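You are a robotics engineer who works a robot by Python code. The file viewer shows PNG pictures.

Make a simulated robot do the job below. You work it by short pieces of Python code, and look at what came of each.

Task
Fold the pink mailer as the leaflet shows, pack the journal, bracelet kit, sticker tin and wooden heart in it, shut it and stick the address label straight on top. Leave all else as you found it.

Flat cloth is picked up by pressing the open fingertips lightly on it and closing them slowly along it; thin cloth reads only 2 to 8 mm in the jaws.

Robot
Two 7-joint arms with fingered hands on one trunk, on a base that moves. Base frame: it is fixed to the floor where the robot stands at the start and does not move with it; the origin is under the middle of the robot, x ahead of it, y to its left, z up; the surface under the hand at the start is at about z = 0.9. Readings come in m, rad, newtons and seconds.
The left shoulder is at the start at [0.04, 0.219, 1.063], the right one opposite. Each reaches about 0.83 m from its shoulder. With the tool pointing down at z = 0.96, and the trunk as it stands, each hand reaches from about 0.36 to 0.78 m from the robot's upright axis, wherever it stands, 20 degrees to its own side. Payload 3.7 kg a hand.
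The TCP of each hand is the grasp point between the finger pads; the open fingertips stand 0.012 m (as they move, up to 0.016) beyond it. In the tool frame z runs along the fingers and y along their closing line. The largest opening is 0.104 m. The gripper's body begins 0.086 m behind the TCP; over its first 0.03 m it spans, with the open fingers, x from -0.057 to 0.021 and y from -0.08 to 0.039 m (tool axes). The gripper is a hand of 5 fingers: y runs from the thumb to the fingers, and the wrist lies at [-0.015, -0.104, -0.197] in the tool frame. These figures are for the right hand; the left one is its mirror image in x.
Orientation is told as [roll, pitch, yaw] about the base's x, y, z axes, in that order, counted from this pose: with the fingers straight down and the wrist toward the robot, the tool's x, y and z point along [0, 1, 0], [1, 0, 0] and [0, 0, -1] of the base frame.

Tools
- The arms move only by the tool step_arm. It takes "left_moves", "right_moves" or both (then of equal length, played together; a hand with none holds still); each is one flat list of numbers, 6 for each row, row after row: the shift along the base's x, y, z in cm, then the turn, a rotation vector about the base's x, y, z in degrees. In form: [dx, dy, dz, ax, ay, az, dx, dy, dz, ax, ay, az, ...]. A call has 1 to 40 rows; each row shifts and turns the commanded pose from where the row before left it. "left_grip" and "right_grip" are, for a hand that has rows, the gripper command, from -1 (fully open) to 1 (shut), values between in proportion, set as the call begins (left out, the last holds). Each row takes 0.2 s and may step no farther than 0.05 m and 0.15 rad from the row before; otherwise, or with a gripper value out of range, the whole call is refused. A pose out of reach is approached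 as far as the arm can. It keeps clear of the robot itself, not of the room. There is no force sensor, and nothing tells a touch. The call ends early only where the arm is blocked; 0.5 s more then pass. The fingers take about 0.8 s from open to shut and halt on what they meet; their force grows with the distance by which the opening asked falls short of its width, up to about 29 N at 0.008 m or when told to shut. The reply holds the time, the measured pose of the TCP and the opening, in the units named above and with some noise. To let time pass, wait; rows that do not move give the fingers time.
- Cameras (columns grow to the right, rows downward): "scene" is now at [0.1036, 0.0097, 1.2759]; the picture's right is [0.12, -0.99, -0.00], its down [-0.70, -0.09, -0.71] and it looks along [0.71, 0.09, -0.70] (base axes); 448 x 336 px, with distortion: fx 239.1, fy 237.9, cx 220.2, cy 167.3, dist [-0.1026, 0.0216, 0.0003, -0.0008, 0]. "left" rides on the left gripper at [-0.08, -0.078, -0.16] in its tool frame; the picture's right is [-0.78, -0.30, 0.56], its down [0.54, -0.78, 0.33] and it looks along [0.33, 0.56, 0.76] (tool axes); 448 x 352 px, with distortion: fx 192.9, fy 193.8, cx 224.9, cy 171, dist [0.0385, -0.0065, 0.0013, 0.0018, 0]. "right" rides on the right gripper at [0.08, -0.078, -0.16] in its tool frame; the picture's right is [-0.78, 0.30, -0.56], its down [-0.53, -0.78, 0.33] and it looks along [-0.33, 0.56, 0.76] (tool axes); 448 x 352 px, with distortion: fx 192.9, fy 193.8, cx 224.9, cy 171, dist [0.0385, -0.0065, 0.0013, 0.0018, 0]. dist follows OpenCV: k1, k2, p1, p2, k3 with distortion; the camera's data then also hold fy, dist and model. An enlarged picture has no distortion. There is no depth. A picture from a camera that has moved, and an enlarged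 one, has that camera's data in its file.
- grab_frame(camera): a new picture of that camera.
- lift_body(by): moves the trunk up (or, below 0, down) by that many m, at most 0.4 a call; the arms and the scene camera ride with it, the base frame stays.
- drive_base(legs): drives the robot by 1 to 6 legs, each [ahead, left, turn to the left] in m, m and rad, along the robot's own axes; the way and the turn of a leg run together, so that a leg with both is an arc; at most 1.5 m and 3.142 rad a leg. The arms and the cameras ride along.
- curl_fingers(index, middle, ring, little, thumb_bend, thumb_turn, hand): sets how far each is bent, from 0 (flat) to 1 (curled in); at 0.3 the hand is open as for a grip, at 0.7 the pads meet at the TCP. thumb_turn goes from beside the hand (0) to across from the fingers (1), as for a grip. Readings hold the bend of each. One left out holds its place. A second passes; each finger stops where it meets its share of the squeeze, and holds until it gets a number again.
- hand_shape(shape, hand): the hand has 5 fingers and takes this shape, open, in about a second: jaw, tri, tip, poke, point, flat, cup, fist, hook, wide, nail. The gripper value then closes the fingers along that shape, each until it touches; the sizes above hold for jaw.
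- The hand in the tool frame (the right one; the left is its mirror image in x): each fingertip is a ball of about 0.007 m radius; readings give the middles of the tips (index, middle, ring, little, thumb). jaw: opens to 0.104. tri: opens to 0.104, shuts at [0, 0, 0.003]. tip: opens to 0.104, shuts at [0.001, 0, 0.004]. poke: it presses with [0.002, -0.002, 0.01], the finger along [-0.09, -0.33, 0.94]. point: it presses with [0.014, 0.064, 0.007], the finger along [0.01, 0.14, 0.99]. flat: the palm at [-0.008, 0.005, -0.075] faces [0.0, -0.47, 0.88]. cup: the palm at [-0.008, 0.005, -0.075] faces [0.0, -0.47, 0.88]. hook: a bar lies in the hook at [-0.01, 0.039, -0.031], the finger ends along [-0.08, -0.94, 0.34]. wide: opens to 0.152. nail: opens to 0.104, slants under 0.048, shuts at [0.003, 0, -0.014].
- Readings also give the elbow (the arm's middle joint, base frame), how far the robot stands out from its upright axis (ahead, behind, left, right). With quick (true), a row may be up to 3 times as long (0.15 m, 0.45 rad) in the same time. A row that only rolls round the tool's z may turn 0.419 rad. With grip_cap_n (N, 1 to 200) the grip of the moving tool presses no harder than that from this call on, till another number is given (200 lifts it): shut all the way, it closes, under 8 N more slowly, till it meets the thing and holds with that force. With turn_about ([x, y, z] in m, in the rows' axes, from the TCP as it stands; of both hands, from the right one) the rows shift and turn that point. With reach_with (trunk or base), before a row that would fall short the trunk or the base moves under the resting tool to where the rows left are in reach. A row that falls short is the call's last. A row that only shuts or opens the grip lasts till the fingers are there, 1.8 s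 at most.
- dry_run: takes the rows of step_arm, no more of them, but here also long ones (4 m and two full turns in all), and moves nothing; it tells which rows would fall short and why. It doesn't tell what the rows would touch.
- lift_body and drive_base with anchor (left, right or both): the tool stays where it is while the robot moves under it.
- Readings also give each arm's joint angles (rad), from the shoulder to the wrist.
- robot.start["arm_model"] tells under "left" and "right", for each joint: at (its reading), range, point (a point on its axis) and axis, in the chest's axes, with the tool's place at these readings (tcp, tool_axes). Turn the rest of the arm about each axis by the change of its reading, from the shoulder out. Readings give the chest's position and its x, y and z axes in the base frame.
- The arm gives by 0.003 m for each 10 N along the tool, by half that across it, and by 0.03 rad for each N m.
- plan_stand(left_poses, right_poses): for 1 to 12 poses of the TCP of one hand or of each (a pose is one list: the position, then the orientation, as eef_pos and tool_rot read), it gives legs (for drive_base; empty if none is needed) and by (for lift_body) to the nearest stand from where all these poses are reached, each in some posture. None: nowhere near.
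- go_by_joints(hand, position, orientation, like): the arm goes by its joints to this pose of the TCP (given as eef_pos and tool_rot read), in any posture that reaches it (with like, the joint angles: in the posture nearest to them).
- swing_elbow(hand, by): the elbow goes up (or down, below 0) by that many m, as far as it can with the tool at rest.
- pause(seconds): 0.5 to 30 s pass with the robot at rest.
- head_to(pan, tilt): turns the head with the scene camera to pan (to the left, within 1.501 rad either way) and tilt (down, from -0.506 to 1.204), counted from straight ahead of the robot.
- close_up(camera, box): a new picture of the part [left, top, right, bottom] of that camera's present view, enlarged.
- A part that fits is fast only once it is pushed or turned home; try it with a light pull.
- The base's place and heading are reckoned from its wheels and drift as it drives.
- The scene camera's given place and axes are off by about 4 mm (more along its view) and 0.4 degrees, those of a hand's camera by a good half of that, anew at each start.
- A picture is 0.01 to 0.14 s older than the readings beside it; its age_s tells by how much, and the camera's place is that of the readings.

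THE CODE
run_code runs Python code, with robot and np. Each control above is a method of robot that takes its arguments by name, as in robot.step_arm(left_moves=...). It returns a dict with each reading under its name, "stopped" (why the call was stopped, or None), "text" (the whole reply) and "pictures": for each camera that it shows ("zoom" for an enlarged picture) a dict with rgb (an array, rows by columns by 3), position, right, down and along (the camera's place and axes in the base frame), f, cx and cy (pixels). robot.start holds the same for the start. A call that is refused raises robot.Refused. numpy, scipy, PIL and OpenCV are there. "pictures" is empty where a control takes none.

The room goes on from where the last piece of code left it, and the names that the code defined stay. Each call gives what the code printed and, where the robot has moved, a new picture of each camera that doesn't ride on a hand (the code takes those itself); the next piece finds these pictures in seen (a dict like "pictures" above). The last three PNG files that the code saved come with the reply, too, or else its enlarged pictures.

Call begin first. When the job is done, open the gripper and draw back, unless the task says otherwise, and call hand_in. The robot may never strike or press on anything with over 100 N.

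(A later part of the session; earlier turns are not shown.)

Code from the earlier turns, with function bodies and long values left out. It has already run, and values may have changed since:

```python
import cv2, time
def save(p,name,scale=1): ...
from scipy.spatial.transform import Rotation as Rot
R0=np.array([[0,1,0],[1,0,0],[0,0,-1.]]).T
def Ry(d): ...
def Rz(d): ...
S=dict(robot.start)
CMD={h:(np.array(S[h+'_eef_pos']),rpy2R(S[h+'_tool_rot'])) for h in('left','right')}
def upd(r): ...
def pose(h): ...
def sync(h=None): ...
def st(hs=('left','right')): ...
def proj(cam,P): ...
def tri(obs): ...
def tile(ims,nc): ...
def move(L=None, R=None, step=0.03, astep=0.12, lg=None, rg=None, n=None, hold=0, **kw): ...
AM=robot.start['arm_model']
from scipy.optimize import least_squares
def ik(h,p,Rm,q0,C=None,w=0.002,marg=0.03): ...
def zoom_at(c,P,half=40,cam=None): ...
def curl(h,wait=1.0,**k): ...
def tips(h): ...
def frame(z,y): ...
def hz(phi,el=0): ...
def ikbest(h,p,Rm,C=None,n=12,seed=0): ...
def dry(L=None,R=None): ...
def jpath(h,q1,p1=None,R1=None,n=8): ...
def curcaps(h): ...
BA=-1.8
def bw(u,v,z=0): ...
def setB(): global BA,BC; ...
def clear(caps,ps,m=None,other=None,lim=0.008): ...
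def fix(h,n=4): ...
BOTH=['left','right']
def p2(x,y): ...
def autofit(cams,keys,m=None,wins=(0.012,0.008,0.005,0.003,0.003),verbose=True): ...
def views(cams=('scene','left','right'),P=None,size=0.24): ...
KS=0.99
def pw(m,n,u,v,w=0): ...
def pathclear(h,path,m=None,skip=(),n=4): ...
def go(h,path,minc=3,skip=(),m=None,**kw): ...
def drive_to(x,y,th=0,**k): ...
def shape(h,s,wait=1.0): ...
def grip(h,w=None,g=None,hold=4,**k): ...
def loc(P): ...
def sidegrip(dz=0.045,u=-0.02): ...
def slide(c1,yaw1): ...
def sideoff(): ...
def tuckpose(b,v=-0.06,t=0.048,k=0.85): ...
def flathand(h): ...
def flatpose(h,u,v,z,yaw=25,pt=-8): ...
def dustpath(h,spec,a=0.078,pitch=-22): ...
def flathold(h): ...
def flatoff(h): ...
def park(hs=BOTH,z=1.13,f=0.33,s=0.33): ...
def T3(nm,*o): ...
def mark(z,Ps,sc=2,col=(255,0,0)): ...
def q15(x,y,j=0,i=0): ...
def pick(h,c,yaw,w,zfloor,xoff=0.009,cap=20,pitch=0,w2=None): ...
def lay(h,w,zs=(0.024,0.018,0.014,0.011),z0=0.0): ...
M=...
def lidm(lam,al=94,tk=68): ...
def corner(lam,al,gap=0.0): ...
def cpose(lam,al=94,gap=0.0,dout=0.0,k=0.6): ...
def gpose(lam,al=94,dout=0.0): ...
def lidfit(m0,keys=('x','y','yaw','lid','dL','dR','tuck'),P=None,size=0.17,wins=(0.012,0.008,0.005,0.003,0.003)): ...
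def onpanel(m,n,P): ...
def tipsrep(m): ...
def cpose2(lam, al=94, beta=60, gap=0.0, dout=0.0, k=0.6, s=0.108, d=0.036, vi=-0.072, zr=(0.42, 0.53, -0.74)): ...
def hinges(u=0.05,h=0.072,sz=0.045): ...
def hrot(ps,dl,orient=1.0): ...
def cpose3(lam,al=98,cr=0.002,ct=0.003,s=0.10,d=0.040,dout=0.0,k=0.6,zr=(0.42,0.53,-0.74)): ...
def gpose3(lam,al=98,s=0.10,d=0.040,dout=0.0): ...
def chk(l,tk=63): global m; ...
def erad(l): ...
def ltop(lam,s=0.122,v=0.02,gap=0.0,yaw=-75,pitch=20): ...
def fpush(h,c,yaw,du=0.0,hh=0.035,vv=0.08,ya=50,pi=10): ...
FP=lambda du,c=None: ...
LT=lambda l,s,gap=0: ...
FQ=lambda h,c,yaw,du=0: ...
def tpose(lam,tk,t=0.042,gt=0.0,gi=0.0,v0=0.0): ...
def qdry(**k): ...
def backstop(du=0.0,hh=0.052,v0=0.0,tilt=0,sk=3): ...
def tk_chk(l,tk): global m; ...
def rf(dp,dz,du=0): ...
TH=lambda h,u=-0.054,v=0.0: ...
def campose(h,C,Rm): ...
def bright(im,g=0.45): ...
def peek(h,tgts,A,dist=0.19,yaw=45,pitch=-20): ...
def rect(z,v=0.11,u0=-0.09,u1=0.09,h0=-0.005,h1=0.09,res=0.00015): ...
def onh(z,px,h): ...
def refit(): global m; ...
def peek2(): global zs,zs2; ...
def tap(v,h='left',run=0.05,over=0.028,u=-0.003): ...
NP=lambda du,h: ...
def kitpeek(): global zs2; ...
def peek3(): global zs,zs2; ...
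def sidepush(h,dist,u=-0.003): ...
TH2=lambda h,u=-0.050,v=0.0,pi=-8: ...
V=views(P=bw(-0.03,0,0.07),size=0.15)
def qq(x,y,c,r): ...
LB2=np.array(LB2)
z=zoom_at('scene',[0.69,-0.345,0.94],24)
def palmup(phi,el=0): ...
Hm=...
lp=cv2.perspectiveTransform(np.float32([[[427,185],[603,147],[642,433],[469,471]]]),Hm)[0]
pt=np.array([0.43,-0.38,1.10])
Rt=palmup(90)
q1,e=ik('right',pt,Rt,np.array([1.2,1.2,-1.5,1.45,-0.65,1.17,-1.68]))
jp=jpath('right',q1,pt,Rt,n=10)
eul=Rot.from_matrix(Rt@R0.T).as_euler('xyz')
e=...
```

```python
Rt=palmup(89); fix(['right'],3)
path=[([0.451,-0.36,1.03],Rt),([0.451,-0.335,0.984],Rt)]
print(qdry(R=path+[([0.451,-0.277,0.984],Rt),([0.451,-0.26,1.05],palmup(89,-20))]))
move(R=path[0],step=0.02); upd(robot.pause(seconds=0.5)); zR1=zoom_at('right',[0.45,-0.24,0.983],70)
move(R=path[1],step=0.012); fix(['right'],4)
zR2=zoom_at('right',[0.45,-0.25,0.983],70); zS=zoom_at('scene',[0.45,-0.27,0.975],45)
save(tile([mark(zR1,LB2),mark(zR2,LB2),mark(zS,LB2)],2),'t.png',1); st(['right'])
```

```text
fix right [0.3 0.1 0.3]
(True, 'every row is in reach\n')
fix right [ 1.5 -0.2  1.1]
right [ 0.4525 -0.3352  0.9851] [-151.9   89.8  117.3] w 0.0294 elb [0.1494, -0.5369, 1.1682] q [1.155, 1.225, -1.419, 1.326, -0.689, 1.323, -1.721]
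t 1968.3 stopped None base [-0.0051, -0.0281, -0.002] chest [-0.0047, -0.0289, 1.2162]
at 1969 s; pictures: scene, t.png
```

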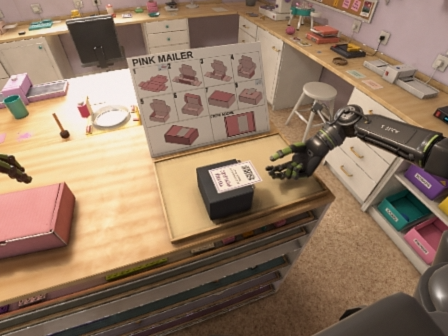

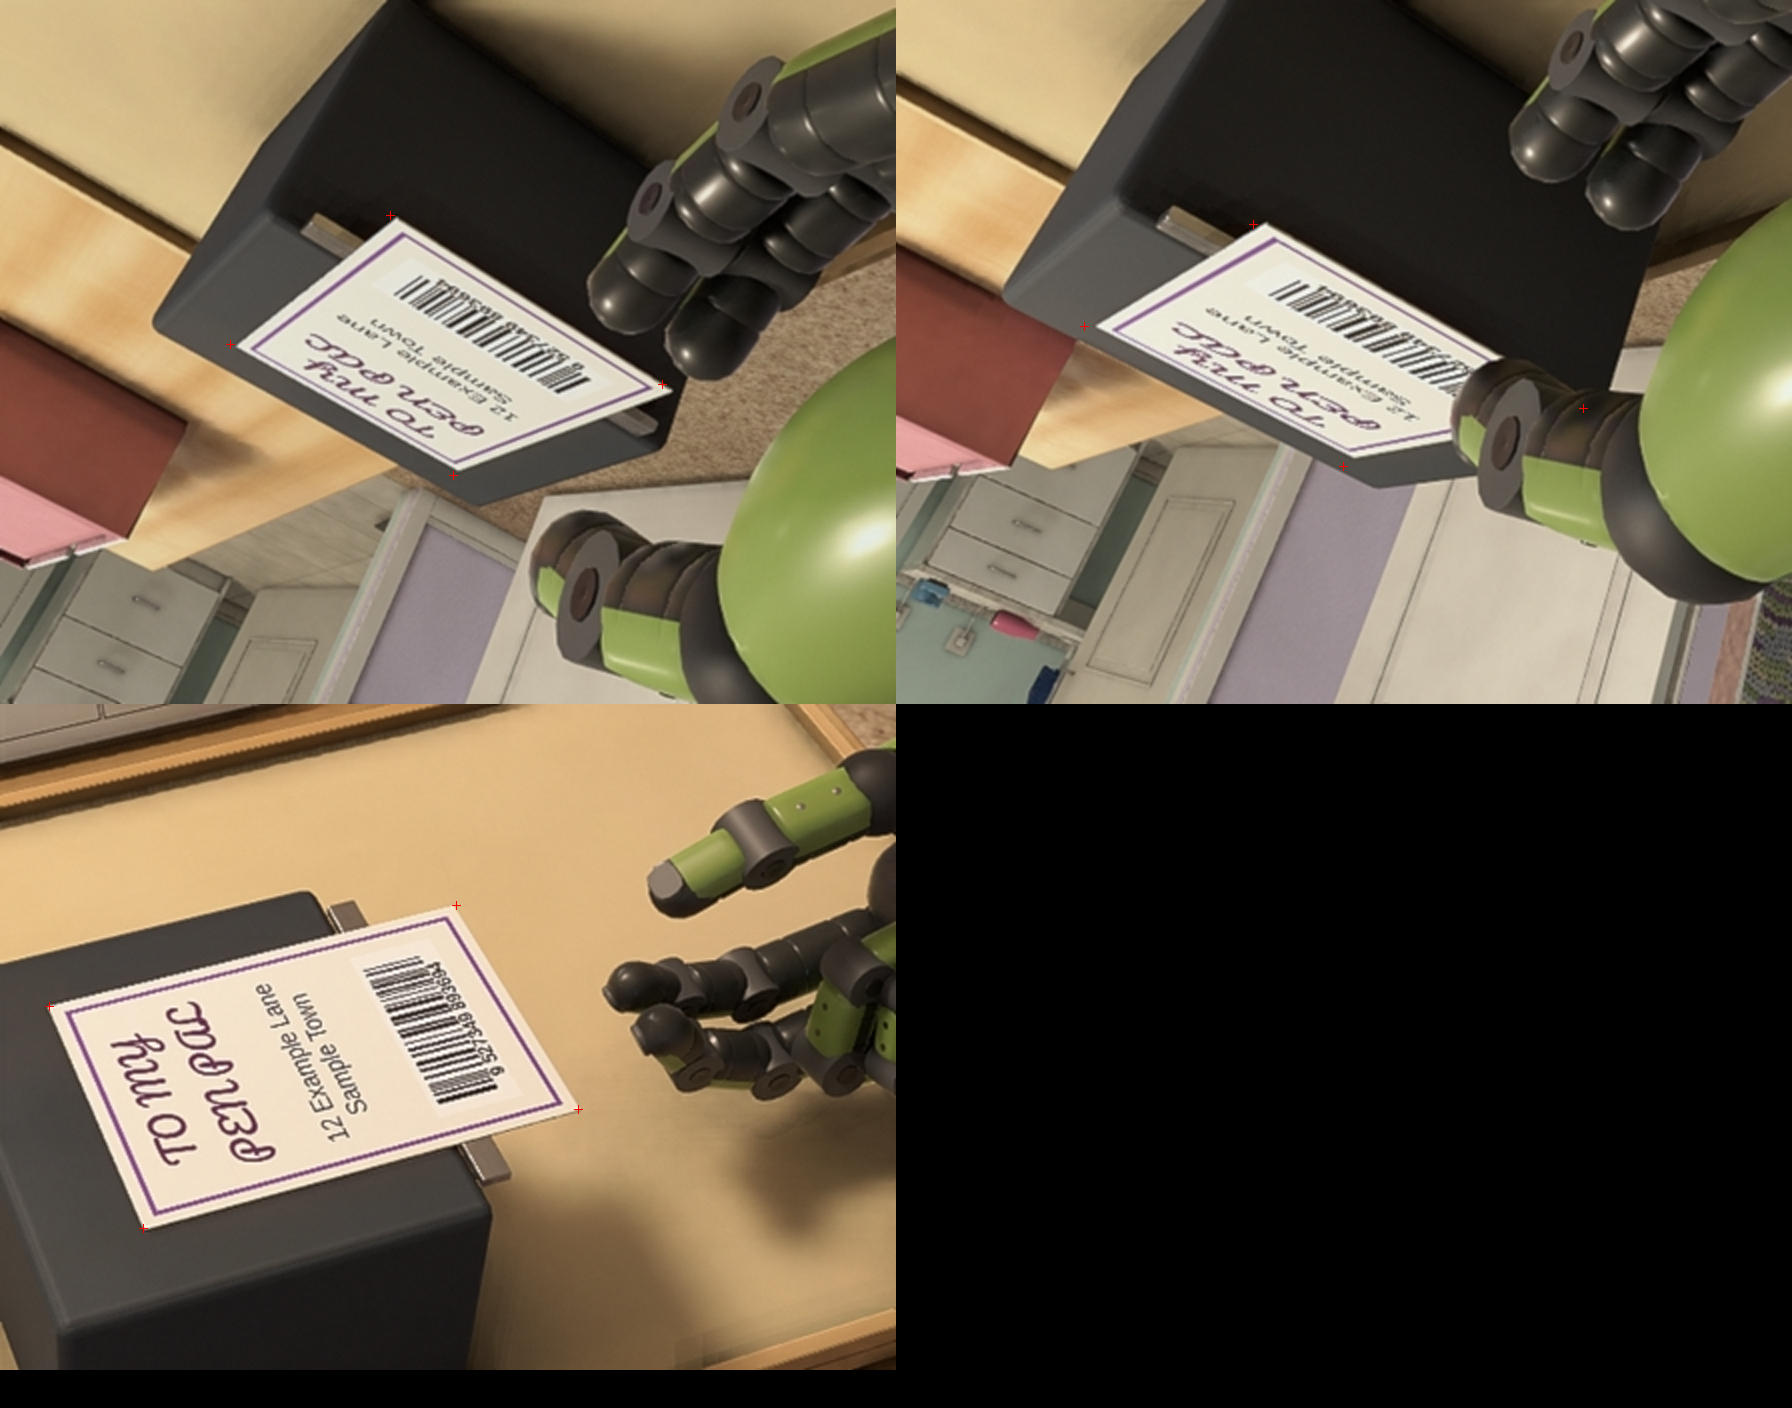

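```python
obs=[[(zR1,p2(237,346)),(zR2,p2(201,325)),(zS,p2(49,302))],[(zR1,p2(397,217)),(zR2,p2(370,223)),(zS,p2(456,201))],[(zR1,p2(672,391)),(zS,p2(579,405))],[(zR1,p2(459,470)),(zR2,p2(458,457)),(zS,p2(144,525))]]
LB3=np.array([tri(o)[0] for o in obs]); print(LB3.round(4))
E=(LB3[1]+LB3[2])/2; ax=(LB3[0]+LB3[3])/2-E; Llen=np.linalg.norm(ax); ax/=Llen; phi=np.degrees(np.arctan2(ax[1],ax[0])); print(E,ax,Llen,phi)
Rt=palmup(phi); G=E+hz(phi)*(0.0125-0.0035); G[2]=LB3[:,2].mean(); print(G)
move(R=(G-hz(phi)*0.035,Rt),step=0.008); move(R=(G,Rt),step=0.005); upd(robot.pause(seconds=0.5))
print(pose('right')[0],tips('right')[[0,1,4]].round(4))
zR2=zoom_at('right',E,60); zS=zoom_at('scene',E,36)
save(tile([zR2['rgb'],zS['rgb']],2),'t.png',1.5)
```

```text
[[ 0.4893 -0.1746  0.9825]
 [ 0.4876 -0.2893  0.9824]
 [ 0.4117 -0.2874  0.9829]
 [ 0.4132 -0.1734  0.9825]]
[ 0.4497 -0.2884  0.9826] [ 0.0139  0.9999 -0.0011] 0.11434481209120306 89.20576998837632
[ 0.4498 -0.2794  0.9826]
[ 0.4481 -0.2783  0.9835] [[ 0.4563 -0.2745  0.9622]
 [ 0.4393 -0.2743  0.9617]
 [ 0.4483 -0.2756  1.0066]]
at 1975 s; pictures: scene, t.png
```

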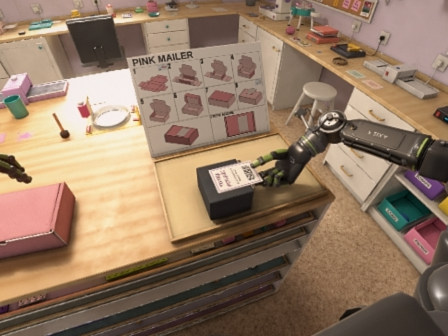

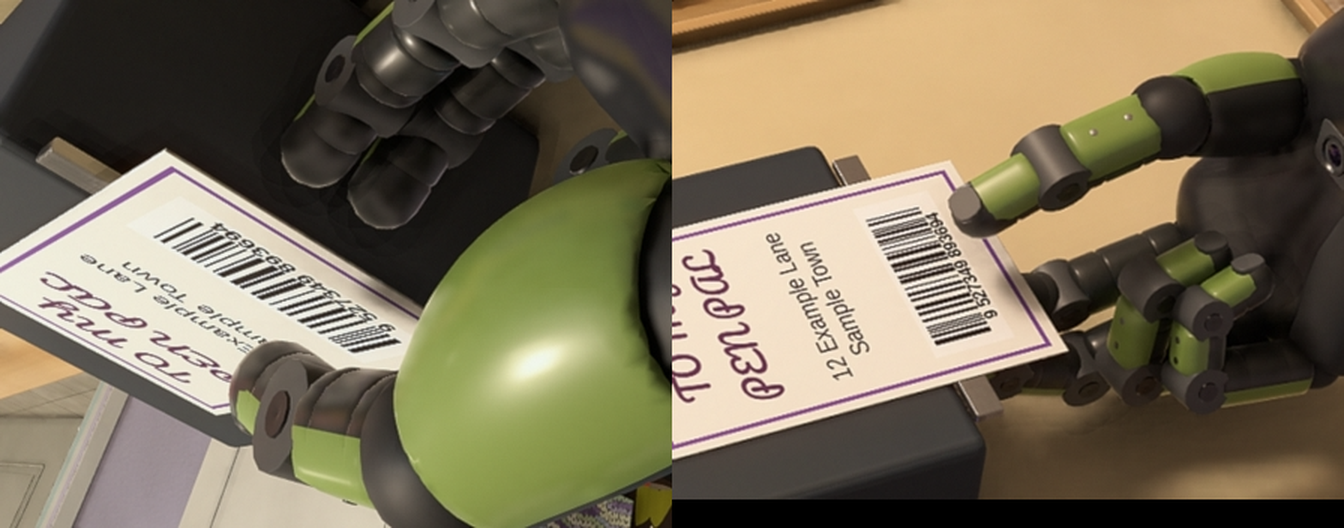

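```python
grip('right',0.010,grip_cap_n=15); print(S['right_grip_width'])
grip('right',g=1,hold=6,grip_cap_n=15); upd(robot.pause(seconds=1)); print(S['right_grip_width'],S['right_fingertips'],pose('right')[0]-CMD['right'][0])
def lview(P,hs=50,hr=75):
    global zS,zR2
    zR2=zoom_at('right',P,hr); zS=zoom_at('scene',P,hs); return [zR2['rgb'],zS['rgb']]
save(tile(lview(E+[0,0.04,0]),2),'t.png',1.5)
```

```text
0.0101
0.0 [[0.0085, 0.0032, 0.0045], [-0.0083, 0.0037, 0.0024], [-0.0257, -0.0053, -0.0649], [-0.0365, -0.0058, -0.07], [-0.0001, -0.0064, 0.0016]] [-0.0018  0.0016  0.0011]
at 1982 s; pictures: scene, t.png
```

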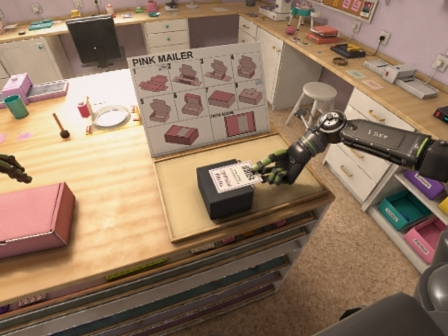

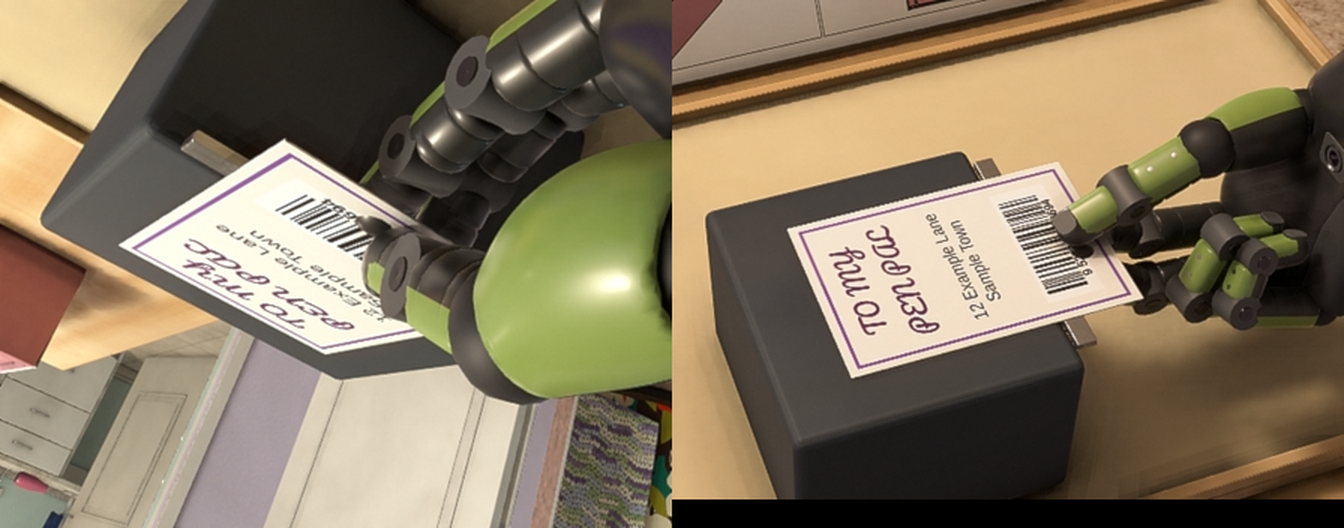

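```python
Fe=(LB3[0]+LB3[3])/2; axr=np.cross(hz(phi),[0,0,1.]); c=CMD['right']
def piv(a):
    Rr=Rot.from_rotvec(-axr*np.radians(a)).as_matrix(); return (Fe+Rr@(c[0]-Fe),Rr@c[1])
print(piv(6)[0]-c[0])
move(R=[piv(3),piv(6)],step=0.002,astep=0.02); upd(robot.pause(seconds=0.7)); print(S['right_fingertips'],pose('right')[0]-CMD['right'][0])
save(tile(lview(E+[0,0.04,0]),2),'t.png',1.5)
```

```text
[0.     0.0006 0.011 ]
[[0.0085, 0.0036, 0.0033], [-0.0089, 0.0056, 0.0039], [-0.0247, -0.0044, -0.0656], [-0.0365, -0.0058, -0.07], [-0.0001, -0.0064, 0.0016]] [-0.0017  0.0008 -0.0011]
at 1986 s; pictures: scene, t.png
```

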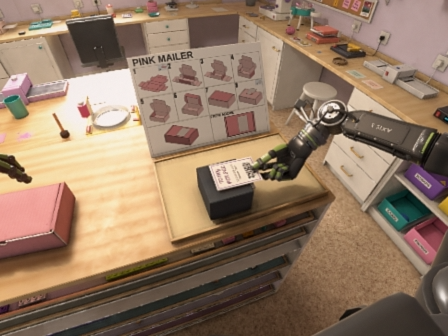

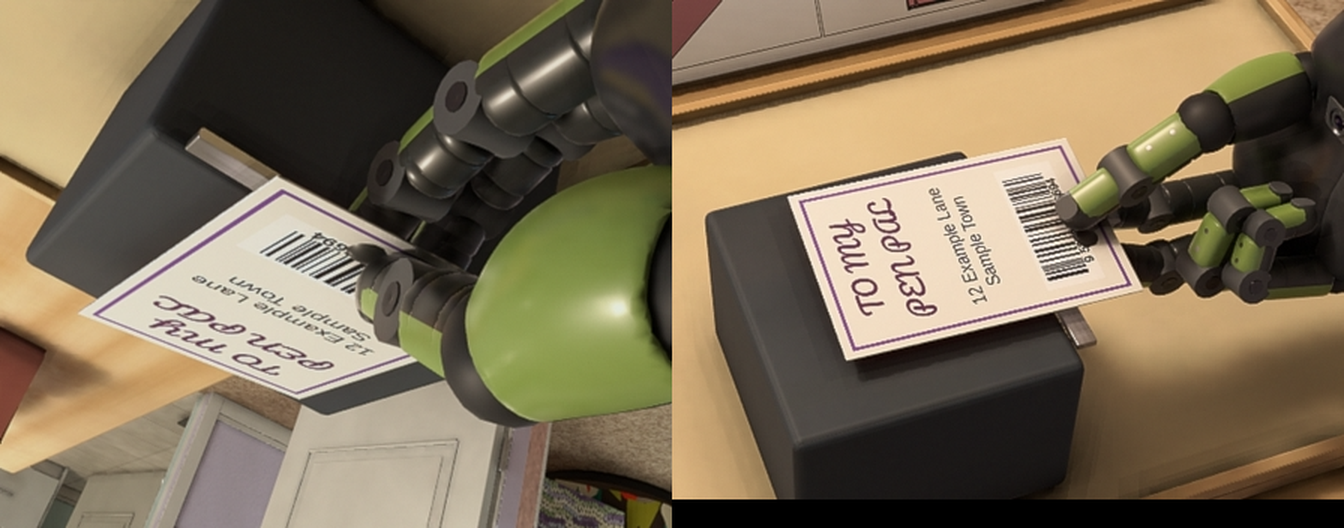

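```python
move(R=(CMD['right'][0]+[0,0,0.07],None),step=0.008); upd(robot.pause(seconds=1)); print(S['right_fingertips'])
Pc=pose('right')[0]+hz(phi)*0.045
v=lview(Pc,50,75); save(tile([cv2.resize(a,None,fx=2,fy=2,interpolation=cv2.INTER_CUBIC) for a in v],2),'t.png',1)
```

```text
[[0.008, 0.0027, 0.0023], [-0.0089, 0.0056, 0.0039], [-0.0247, -0.0044, -0.0656], [-0.0365, -0.0058, -0.07], [-0.0001, -0.0064, 0.0016]]
at 1992 s; pictures: scene, t.png
```

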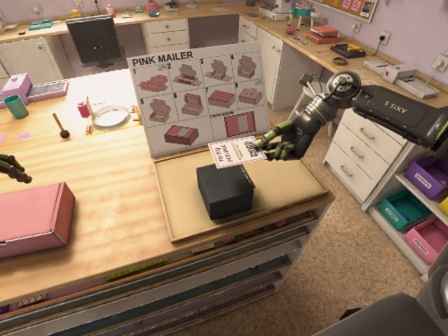

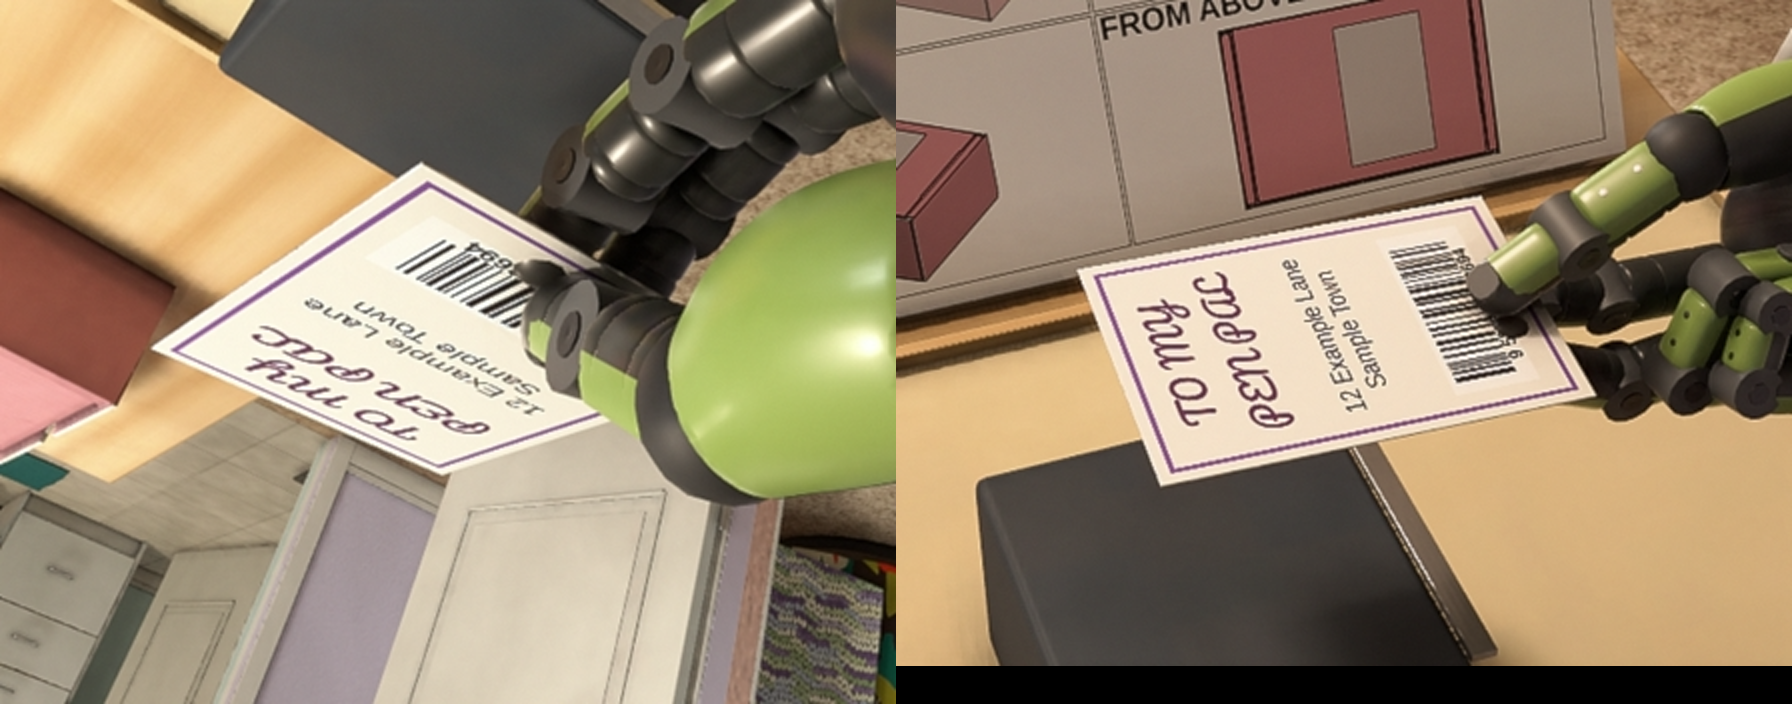

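```python
LL,LW=0.1143,0.076
LC=np.array([[LL/2,-LW/2,0],[-LL/2,-LW/2,0],[-LL/2,LW/2,0],[LL/2,LW/2,0]])
def lcorn(T): return T[0]+LC@T[1].T
def lapply(T,x): return (T[0]+x[:3]*0.001,Rot.from_rotvec(np.radians(x[3:])).as_matrix()@T[1])
def labfit(T,cams,wins=(0.004,0.002,0.0012),hb=True,free=(1,1,1,1,1,1)):
    G=[cv2.GaussianBlur(c['rgb'].astype(np.float32)[...,1:].mean(2),(0,0),0.8) for c in cams]; fr=np.array(free,float)
    ss=np.linspace(0.04,0.96,30); Q=np.concatenate([LC[i]+ss[:,None]*(LC[(i+1)%4]-LC[i]) for i in range(4)])
    N=np.concatenate([np.tile(np.cross(LC[(i+1)%4]-LC[i],[0,0,-1.])/np.linalg.norm(LC[(i+1)%4]-LC[i]),(30,1)) for i in range(4)]); N*=np.sign((N*Q).sum(1))[:,None]
    D=np.cross(N,[0,0,1.])
    for w in wins:
        con=[]
        for c,g in zip(cams,G):
            P=T[0]+Q@T[1].T; uv=proj(c,P); tn=proj(c,P+D@T[1].T*0.001)-uv; on=proj(c,P+N@T[1].T*0.001)-uv
            nr=np.c_[-tn[:,1],tn[:,0]]; nr/=np.linalg.norm(nr,axis=1)[:,None]; nr*=np.sign((nr*on).sum(1))[:,None]
            ppm=c['f']/np.linalg.norm(P-c['position'],axis=1); off=np.linspace(-1,1,41)[None]*np.maximum(w*ppm,2.5)[:,None]; X=uv[:,None]+off[...,None]*nr[:,None]
            sm=lambda X: cv2.remap(g,X[...,0].astype(np.float32),X[...,1].astype(np.float32),cv2.INTER_LINEAR,borderMode=cv2.BORDER_REPLICATE)
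            gr=sm(X-nr[:,None]*1.2)-sm(X+nr[:,None]*1.2); sco=np.minimum(gr,25+0.15*gr)*(1-0.5*np.linspace(-1,1,41)[None]**2); j=sco.argmax(1); s=gr[np.arange(len(j)),j]
            H_,W_=g.shape; ok=(s>10)&(j>0)&(j<40)&(uv[:,0]>3)&(uv[:,0]<W_-3)&(uv[:,1]>3)&(uv[:,1]<H_-3)
            con.append((c,np.where(ok)[0],X[np.arange(len(j)),j][ok],nr[ok],ppm[ok]))
        def f(x):
            T2=lapply(T,x*fr); P=T2[0]+Q@T2[1].T
            return np.concatenate([((proj(c,P[i])-X)*nr).sum(1)/pm*1000 for c,i,X,nr,pm in con]+[0.05*x])
        s=least_squares(f,np.zeros(6),loss='cauchy',f_scale=0.6); T=lapply(T,s.x*fr)
    labfit.res=(len(s.fun),np.median(np.abs(s.fun)).round(2)); return T
def drawL(c,T,im=None):
    im=cv2.resize(c['rgb'],None,fx=1.5,fy=1.5,interpolation=cv2.INTER_CUBIC); C=lcorn(T)
    for i in range(4):
        for q in proj(c,C[i]+np.linspace(0,1,25)[:,None]*(C[(i+1)%4]-C[i])): cv2.circle(im,(int(q[0]*1.5+0.25),int(q[1]*1.5+0.25)),1,(0,90,255),-1)
    return im
ob=[(zR2,0,p2(152,350)),(zR2,1,p2(420,162)),(zR2,3,p2(443,475)),(zS,0,p2(1077-896,270)),(zS,1,p2(1482-896,197)),(zS,2,p2(1596-896,397)),(zS,3,p2(1163-896,486))]
T0=(Pc,Rz(phi)); s=least_squares(lambda x:np.concatenate([proj(c,lcorn(lapply(T0,x))[i])[0]-q for c,i,q in ob]),np.zeros(6)); TL=lapply(T0,s.x); print(np.abs(s.fun).max())
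TL=labfit(TL,[zR2,zS]); print(labfit.res)
def inhand(T):
    p,Rm=pose('right'); return (Rm.T@(T[0]-p),Rm.T@T[1])
def lrep(T):
    e=Rot.from_matrix(T[1]).as_euler('ZYX',degrees=True); H=inhand(T); print('label',T[0].round(4),'yaw,pitch(+=far end down),roll',e.round(1),'in hand',H[0].round(4),H[1][:,0].round(3),H[1][:,2].round(3))
lrep(TL); LH=inhand(TL)
save(tile([drawL(zR2,TL),drawL(zS,TL)],2),'t.png')
```

```text
2.5036170194550778
(213, np.float64(0.18))
label [ 0.4542 -0.2315  1.0628] yaw,pitch(+=far end down),roll [86.9  0.1 -4.3] in hand [ 0.0032 -0.0063  0.047 ] [ 0.039 -0.099  0.994] [-0.074 -0.993 -0.096]
at 1992 s; pictures: t.png
```

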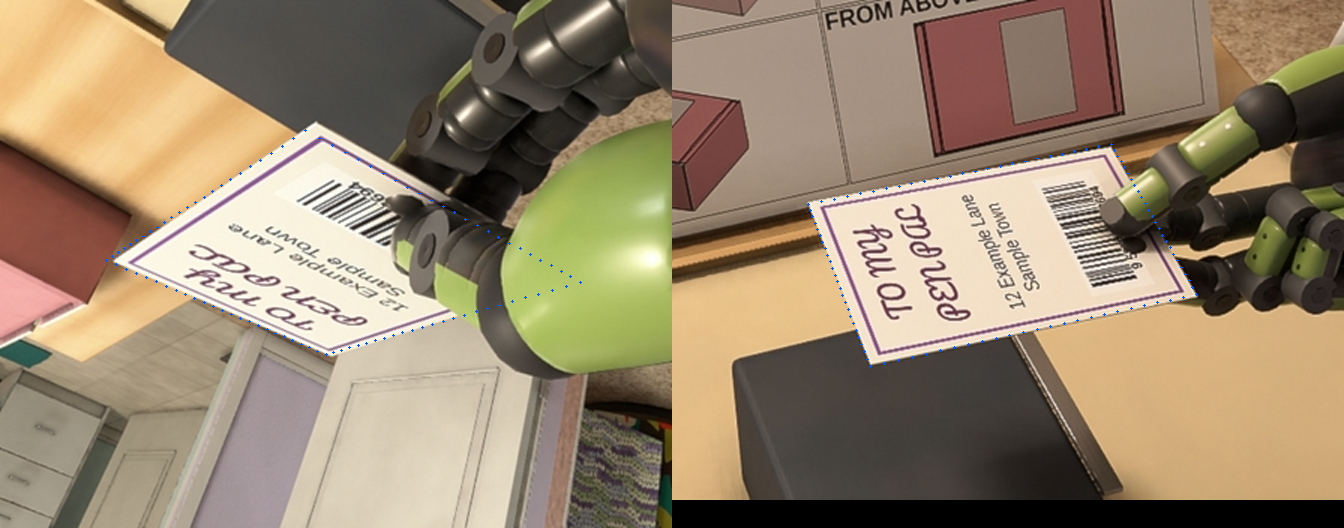

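```python
shape('left','tip'); upd(robot.pause(seconds=2)); TLt=curl('left',index=0.53,middle=1,ring=1,little=1,thumb_bend=0.53,thumb_turn=1,wait=2.0); print(TLt)
VL=-0.0196
def lidtop(u,v): return pw(M,'lid',0.141+(0.0690-u)/KS,v/KS,-0.0015)
print(loc(lidtop(0.057,0)),loc(lidtop(-0.057,0)))
def ltarget(tilt,dz=0.0,du=0.0,dv=0.0,dyaw=0.0):
    Rl=Rz(BA+dyaw)@Ry(tilt); Fp=bw(LL/2+du,VL+dv,0.0700+dz); return (Fp-Rl@[LL/2,0,0],Rl)
def handfor(T,H=None):
    H=H or LH; Rm=T[1]@H[1].T; return (T[0]-Rm@H[0],Rm)
def lhold(dz=0.0,d=0.011,tilt=14,lean=-8,dv=0.0):
    zz=Rz(BA)@np.array([-np.sin(np.radians(lean)),0,-np.cos(np.radians(lean))]); Rw=frame(zz,Rz(BA)@np.array([0,-1.,0]))
    yl=(TLt[0]-TLt[4]); yl/=np.linalg.norm(yl); zl=np.array([0,0,1.]); Rl=frame(zl-yl*(zl@yl),yl); Rm=Rw@Rl.T
    return (bw(LL/2-d,VL+dv,0.0700+d*np.tan(np.radians(tilt))+0.0075+dz)-Rm@((TLt[0]+TLt[4])/2),Rm)
for tl in(10,12,14,16,18): print(tl,clear(curcaps('right'),handfor(ltarget(tl)),M,(curcaps('left'),lhold()),lim=0.012))
rg={h:np.array(AM[h]['range']) for h in BOTH}; cz=S['chest position'][2]
res=[]
for bx in(-0.03,0.0):
  for by in(0.24,0.30,0.36,0.42):
    for hd in(0,-12,-24):
        C=(np.array([bx+0.002,by,cz]),Rz(hd)); ps=handfor(ltarget(14)); pl_=lhold()
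        qr,er=ik('right',ps[0],ps[1],np.array([1.4,0.8,-1.7,2.1,0.2,-0.9,-1.4]),C,w=0.0005); ql,el=ik('left',pl_[0],pl_[1],np.array([1.34,0.3,-1.15,0.9,1.7,-1.3,-1.1]),C,w=0.0005)
        print(bx,by,hd,'R',qr.round(2),round(er,3),'L',ql[[1,3,5]].round(2),round(el,3))
```

```text
[[-0.0065  0.029   0.0038]
 [ 0.0107 -0.008  -0.0582]
 [ 0.0252 -0.0098 -0.0615]
 [ 0.0357 -0.01   -0.0666]
 [ 0.0005 -0.0293  0.003 ]]
[0.057  0.     0.0693] [-0.0568  0.      0.0636]
10 {'F:t1': 9, 'F:f1': -3, 'F:t0': 10, 'F:f2': 10, 'F:f0': -3, 'lid:t1': 6, 'lid:f1': 4, 'lid:t0': 6, 'lid:f0': 4, 'tuck:f1': 4, 'tuck:f0': 5}
12 {'F:t1': 12, 'F:f1': 1, 'F:f0': 2, 'lid:t1': 10, 'lid:f1': 8, 'lid:t0': 10, 'lid:f0': 8, 'tuck:f1': 9, 'tuck:f0': 9}
14 {'F:f1': 6, 'F:f0': 6}
16 {'F:f1': 10, 'F:f0': 11}
18 {}
-0.03 0.24 0 R [ 1.44  0.08 -1.61  1.71  0.84 -1.54 -1.4 ] 0.0 L [ 0.34  1.03 -1.22] 0.0
-0.03 0.24 -12 R [ 1.41 -0.15 -1.6   1.53  0.83 -1.47 -1.55] 0.0 L [ 0.69  1.33 -1.18] 0.0
-0.03 0.24 -24 R [ 1.38 -0.37 -1.59  1.35  0.83 -1.4  -1.7 ] 0.0 L [ 1.04  1.56 -1.11] 0.0
-0.03 0.3 0 R [ 1.47  0.27 -1.65  1.87  0.86 -1.5  -1.4 ] 0.0 L [ 0.2   0.95 -1.18] 0.0
-0.03 0.3 -12 R [ 1.45  0.04 -1.63  1.69  0.86 -1.43 -1.54] 0.0 L [ 0.56  1.27 -1.14] 0.0
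-0.03 0.3 -24 R [ 1.42 -0.19 -1.62  1.52  0.86 -1.36 -1.69] 0.0 L [ 0.88  1.52 -1.15] 0.0
-0.03 0.36 0 R [ 1.5   0.46 -1.68  2.    0.86 -1.44 -1.43] 0.0 L [ 0.04  0.81 -1.14] 0.0
-0.03 0.36 -12 R [ 1.48  0.22 -1.66  1.82  0.88 -1.38 -1.57] 0.0 L [ 0.41  1.17 -1.12] 0.0
-0.03 0.36 -24 R [ 1.46 -0.01 -1.64  1.64  0.89 -1.31 -1.72] 0.0 L [ 0.73  1.44 -1.13] 0.0
-0.03 0.42 0 R [ 1.52  0.66 -1.72  2.1   0.86 -1.36 -1.5 ] 0.0 L [-0.18  0.54 -1.11] 0.0
-0.03 0.42 -12 R [ 1.51  0.4  -1.69  1.91  0.89 -1.3  -1.63] 0.0 L [ 0.24  1.02 -1.09] 0.0
-0.03 0.42 -24 R [ 1.49  0.16 -1.66  1.73  0.92 -1.24 -1.77] 0.0 L [ 0.58  1.32 -1.08] 0.0
0.0 0.24 0 R [ 1.43  0.08 -1.62  1.8   0.84 -1.6  -1.32] 0.0 L [ 0.43  1.23 -1.19] 0.0
0.0 0.24 -12 R [ 1.41 -0.13 -1.62  1.64  0.83 -1.53 -1.47] 0.0 L [ 0.77  1.49 -1.15] 0.0
0.0 0.24 -24 R [ 1.39 -0.34 -1.61  1.48  0.82 -1.45 -1.61] 0.0 L [ 1.13  1.7  -1.04] 0.0
0.0 0.3 0 R [ 1.47  0.27 -1.66  1.97  0.85 -1.56 -1.32] 0.0 L [ 0.29  1.17 -1.16] 0.0
0.0 0.3 -12 R [ 1.45  0.05 -1.64  1.81  0.85 -1.49 -1.46] 0.0 L [ 0.62  1.44 -1.13] 0.0
0.0 0.3 -24 R [ 1.43 -0.16 -1.63  1.65  0.85 -1.42 -1.6 ] 0.0 L [ 0.95  1.67 -1.09] 0.0
0.0 0.36 0 R [ 1.5   0.47 -1.69  2.11  0.84 -1.5  -1.35] 0.0 L [ 0.13  1.05 -1.12] 0.0
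0.0 0.36 -12 R [ 1.49  0.24 -1.68  1.94  0.86 -1.43 -1.48] 0.0 L [ 0.46  1.35 -1.11] 0.0
0.0 0.36 -24 R [ 1.47  0.02 -1.66  1.77  0.88 -1.36 -1.63] 0.0 L [ 0.78  1.59 -1.1 ] 0.0
0.0 0.42 0 R [ 1.52  0.67 -1.73  2.2   0.83 -1.42 -1.42] 0.0 L [-0.05  0.86 -1.09] 0.0
0.0 0.42 -12 R [ 1.52  0.43 -1.71  2.03  0.87 -1.35 -1.55] 0.0 L [ 0.3   1.21 -1.08] 0.0
0.0 0.42 -24 R [ 1.5   0.2  -1.68  1.86  0.9  -1.28 -1.69] 0.0 L [ 0.62  1.47 -1.09] 0.0
at 2001 s; pictures: scene
```

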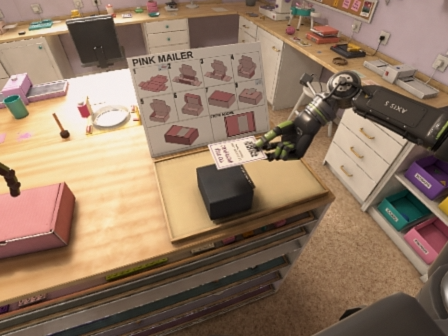

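```python
move(L=(CMD['left'][0]+[0.02,0.05,0.0],Rz(-55)@R0))
drive_to(0.0,0.36,0); upd(robot.head_to(pan=-0.1,tilt=0.85))
m=lidfit(dict(M),keys=('x','y','yaw'),P=bw(-0.01,0,0.06),size=0.16,wins=(0.01,0.006,0.004,0.003,0.002)); M.update({k:m[k] for k in('x','y','yaw')}); setB()
tg=handfor(ltarget(6,dz=0.06)); c=CMD['right']; path=[]
for s_ in(0.25,0.5,0.75,1.0):
    rv=Rot.from_matrix(tg[1]@c[1].T).as_rotvec(); path.append((c[0]+s_*(tg[0]-c[0]),Rot.from_rotvec(rv*s_).as_matrix()@c[1]))
print(c[0],tg[0],pathclear('right',path),qdry(R=path+[handfor(ltarget(14,dz=0.02)),handfor(ltarget(14))]))
```

```text
fix left [  8.7 397.1   0.3]
fix right [  4.3 397.4  -1.4]
[-0.0016, 0.3689, -0.004]
{'x': 0.525, 'y': 0.312, 'yaw': -4.8} n 287 med 0.59
lean 92.9
[0.4541 0.1186 1.0622] [0.4766 0.2979 1.0414] (30, None) (True, 'every row is in reach\n')
at 2008 s; pictures: scene, t.png
```

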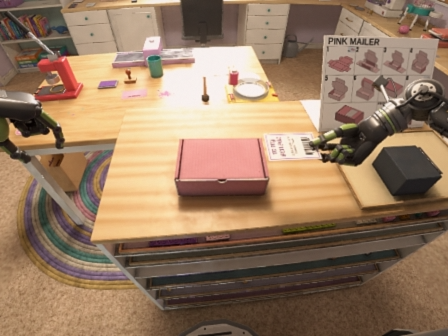

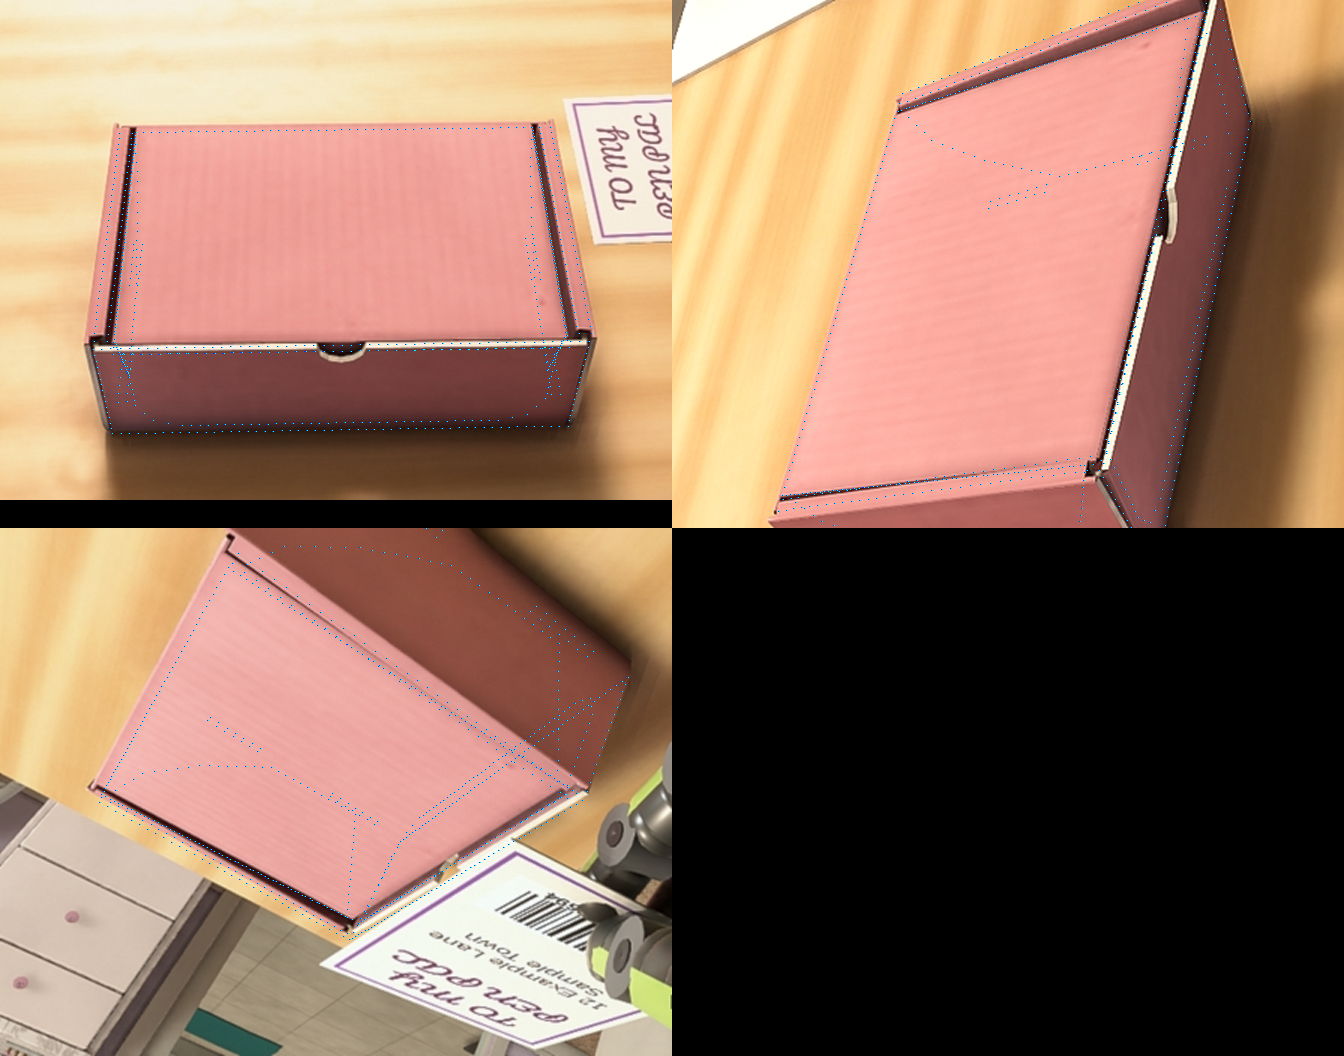

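```python
move(R=path,step=0.015,astep=0.07)
a=lhold(0.05); lv=(a[0]+[-0.02,0.13,0.03],Rz(20)@a[1]); print(pathclear('left',[lv])); go('left',[lv],step=0.025)
upd(robot.pause(seconds=1)); st()
def meas(T0,cams=('scene','left','right')):
    global V,TL,m
    V=views(cams,P=bw(0,-0.01,0.085),size=0.14)
    TL=labfit(T0,V,wins=(0.008,0.004,0.002,0.0012)); print(labfit.res)
    Rl=Rz(-BA)@TL[1]; e=Rot.from_matrix(Rl).as_euler('ZYX',degrees=True); C=np.array([loc(c) for c in lcorn(TL)])
    print('in box: centre',loc(TL[0]).round(4),'yaw,tilt,roll',e.round(1),'far edge',((C[0]+C[3])/2).round(4),'far corners h',C[[0,3],2].round(4))
    save(tile([drawL(z,TL) for z in V],2),'t.png')
def predicted():
    p,Rm=pose('right'); return (p+Rm@LH[0],Rm@LH[1])
meas(predicted()); lrep(TL)
```

```text
(30, None)
left [0.5508 0.4178 1.0658] [  7.8  -1.4 -68.1] w 0.0446 elb [0.3209, 0.7297, 1.1543] q [1.316, 0.504, -1.042, 1.56, 1.365, -1.278, -0.279]
right [0.4744 0.297  1.0411] [-21.7  77.4 155.9] w 0.0 elb [0.3205, 0.0196, 1.1512] q [1.34, 0.487, -1.468, 2.222, -2.47, 1.724, 1.688]
t 2017.3 stopped None base [-0.0016, 0.3688, -0.004] chest [0.0039, 0.3714, 1.2179]
(276, np.float64(0.24))
in box: centre [ 0.0006 -0.0194  0.1338] yaw,tilt,roll [ 2.2  6.4 -0.7] far edge [ 0.0573 -0.0172  0.1274] far corners h [0.1278 0.127 ]
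label [0.524  0.2926 1.0358] yaw,pitch(+=far end down),roll [-2.6  6.4 -0.7] in hand [ 0.0023 -0.0051  0.0498] [ 0.004 -0.093  0.996] [-0.092 -0.991 -0.092]
at 2017 s; pictures: scene, t.png
```

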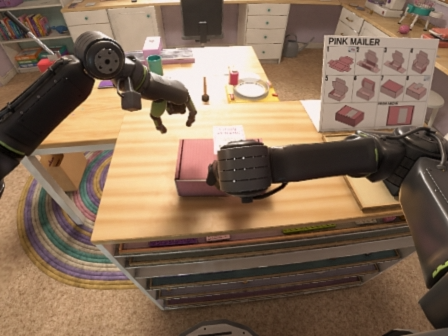

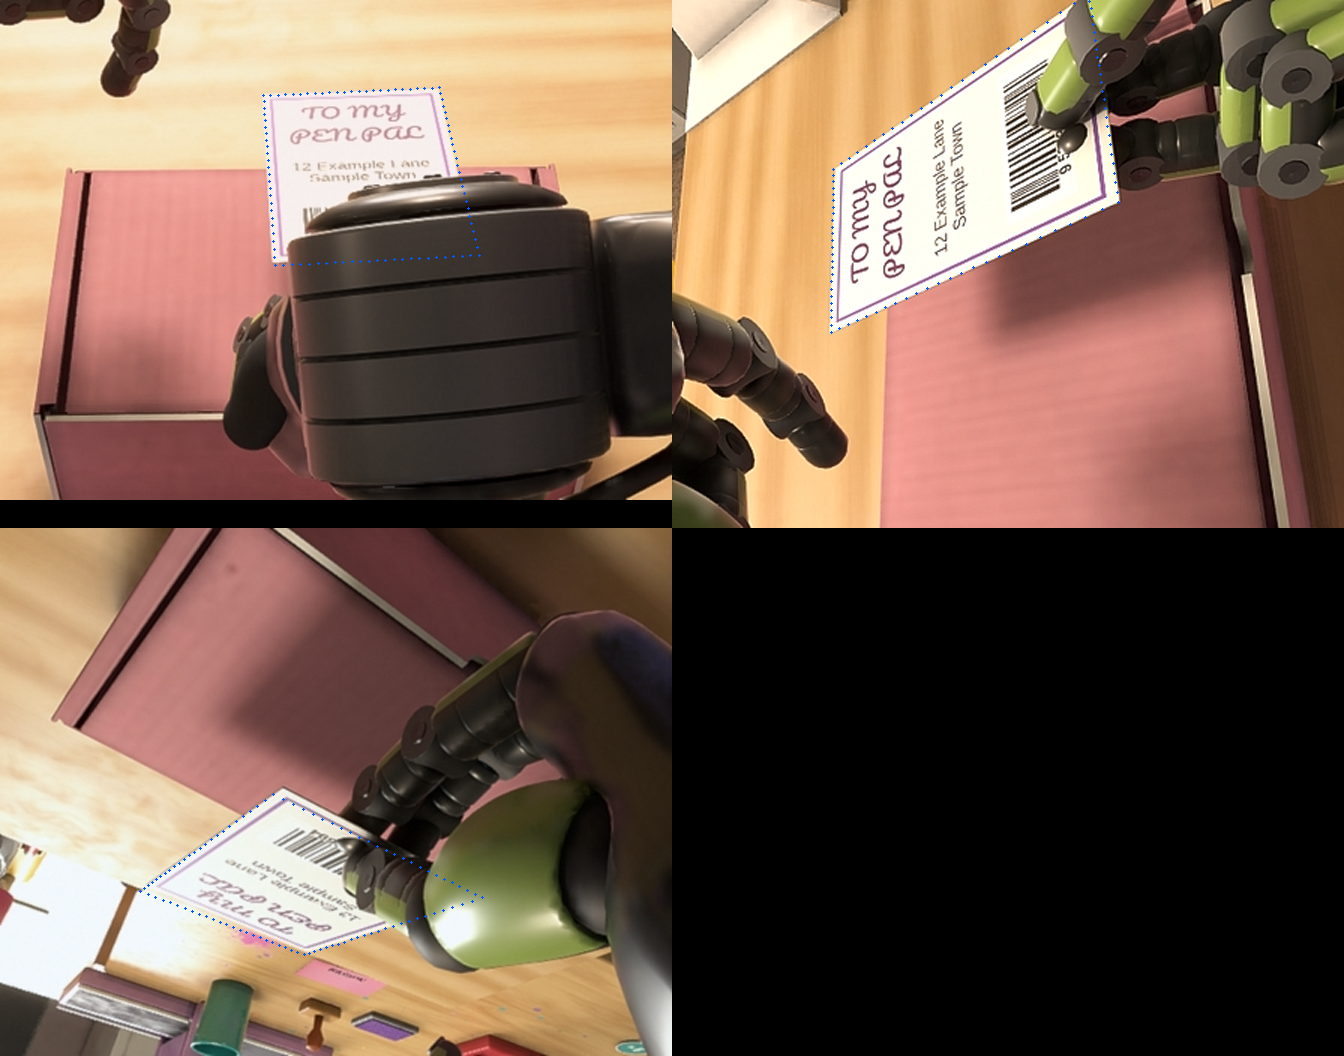

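```python
def incam(z,T):
    Rc=np.c_[z['right'],z['down'],z['along']]; return Rc.T@(T[0]-z['position']),(Rc.T@T[1])[:,0]
Ta=labfit((np.array([0.4542,-0.2315,1.0628]),Rot.from_euler('ZYX',[86.9,0.1,-4.3],degrees=True).as_matrix()),[zR2]); print('then',[x.round(4) for x in incam(zR2,Ta)])
Tb=labfit(TL,[V[2]],wins=(0.005,0.003,0.002,0.0012)); print('now ',[x.round(4) for x in incam(V[2],Tb)])
c=CMD['right']; LHc=(c[1].T@(TL[0]-c[0]),c[1].T@TL[1]); LH=inhand(TL)
move(R=[handfor(ltarget(14,dz=0.03),LHc),handfor(ltarget(14,dz=0.010),LHc)],step=0.008,astep=0.05); upd(robot.pause(seconds=0.5))
meas(predicted())
Tb=labfit(TL,[V[2]],wins=(0.005,0.003,0.002,0.0012)); print('now ',[x.round(4) for x in incam(V[2],Tb)])
mm=autofit(V,['x','y','yaw'],dict(M),wins=(0.004,0.003,0.002))
```

```text
then [array([-0.0348,  0.0571,  0.2281]), array([-0.6041,  0.3951,  0.6921])]
now  [array([-0.0317,  0.0566,  0.229 ]), array([-0.5874,  0.4038,  0.7014])]
(235, np.float64(0.17))
in box: centre [ 0.0022 -0.0194  0.0939] yaw,tilt,roll [-0.2 13.9 -0.3] far edge [ 0.0577 -0.0196  0.0801] far corners h [0.0803 0.08  ]
now  [array([-0.0314,  0.0559,  0.2263]), array([-0.5855,  0.4003,  0.7049])]
{'x': 0.5263, 'y': 0.3113, 'yaw': -5.3} n 121 med 0.61
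at 2019 s; pictures: scene, t.png
```

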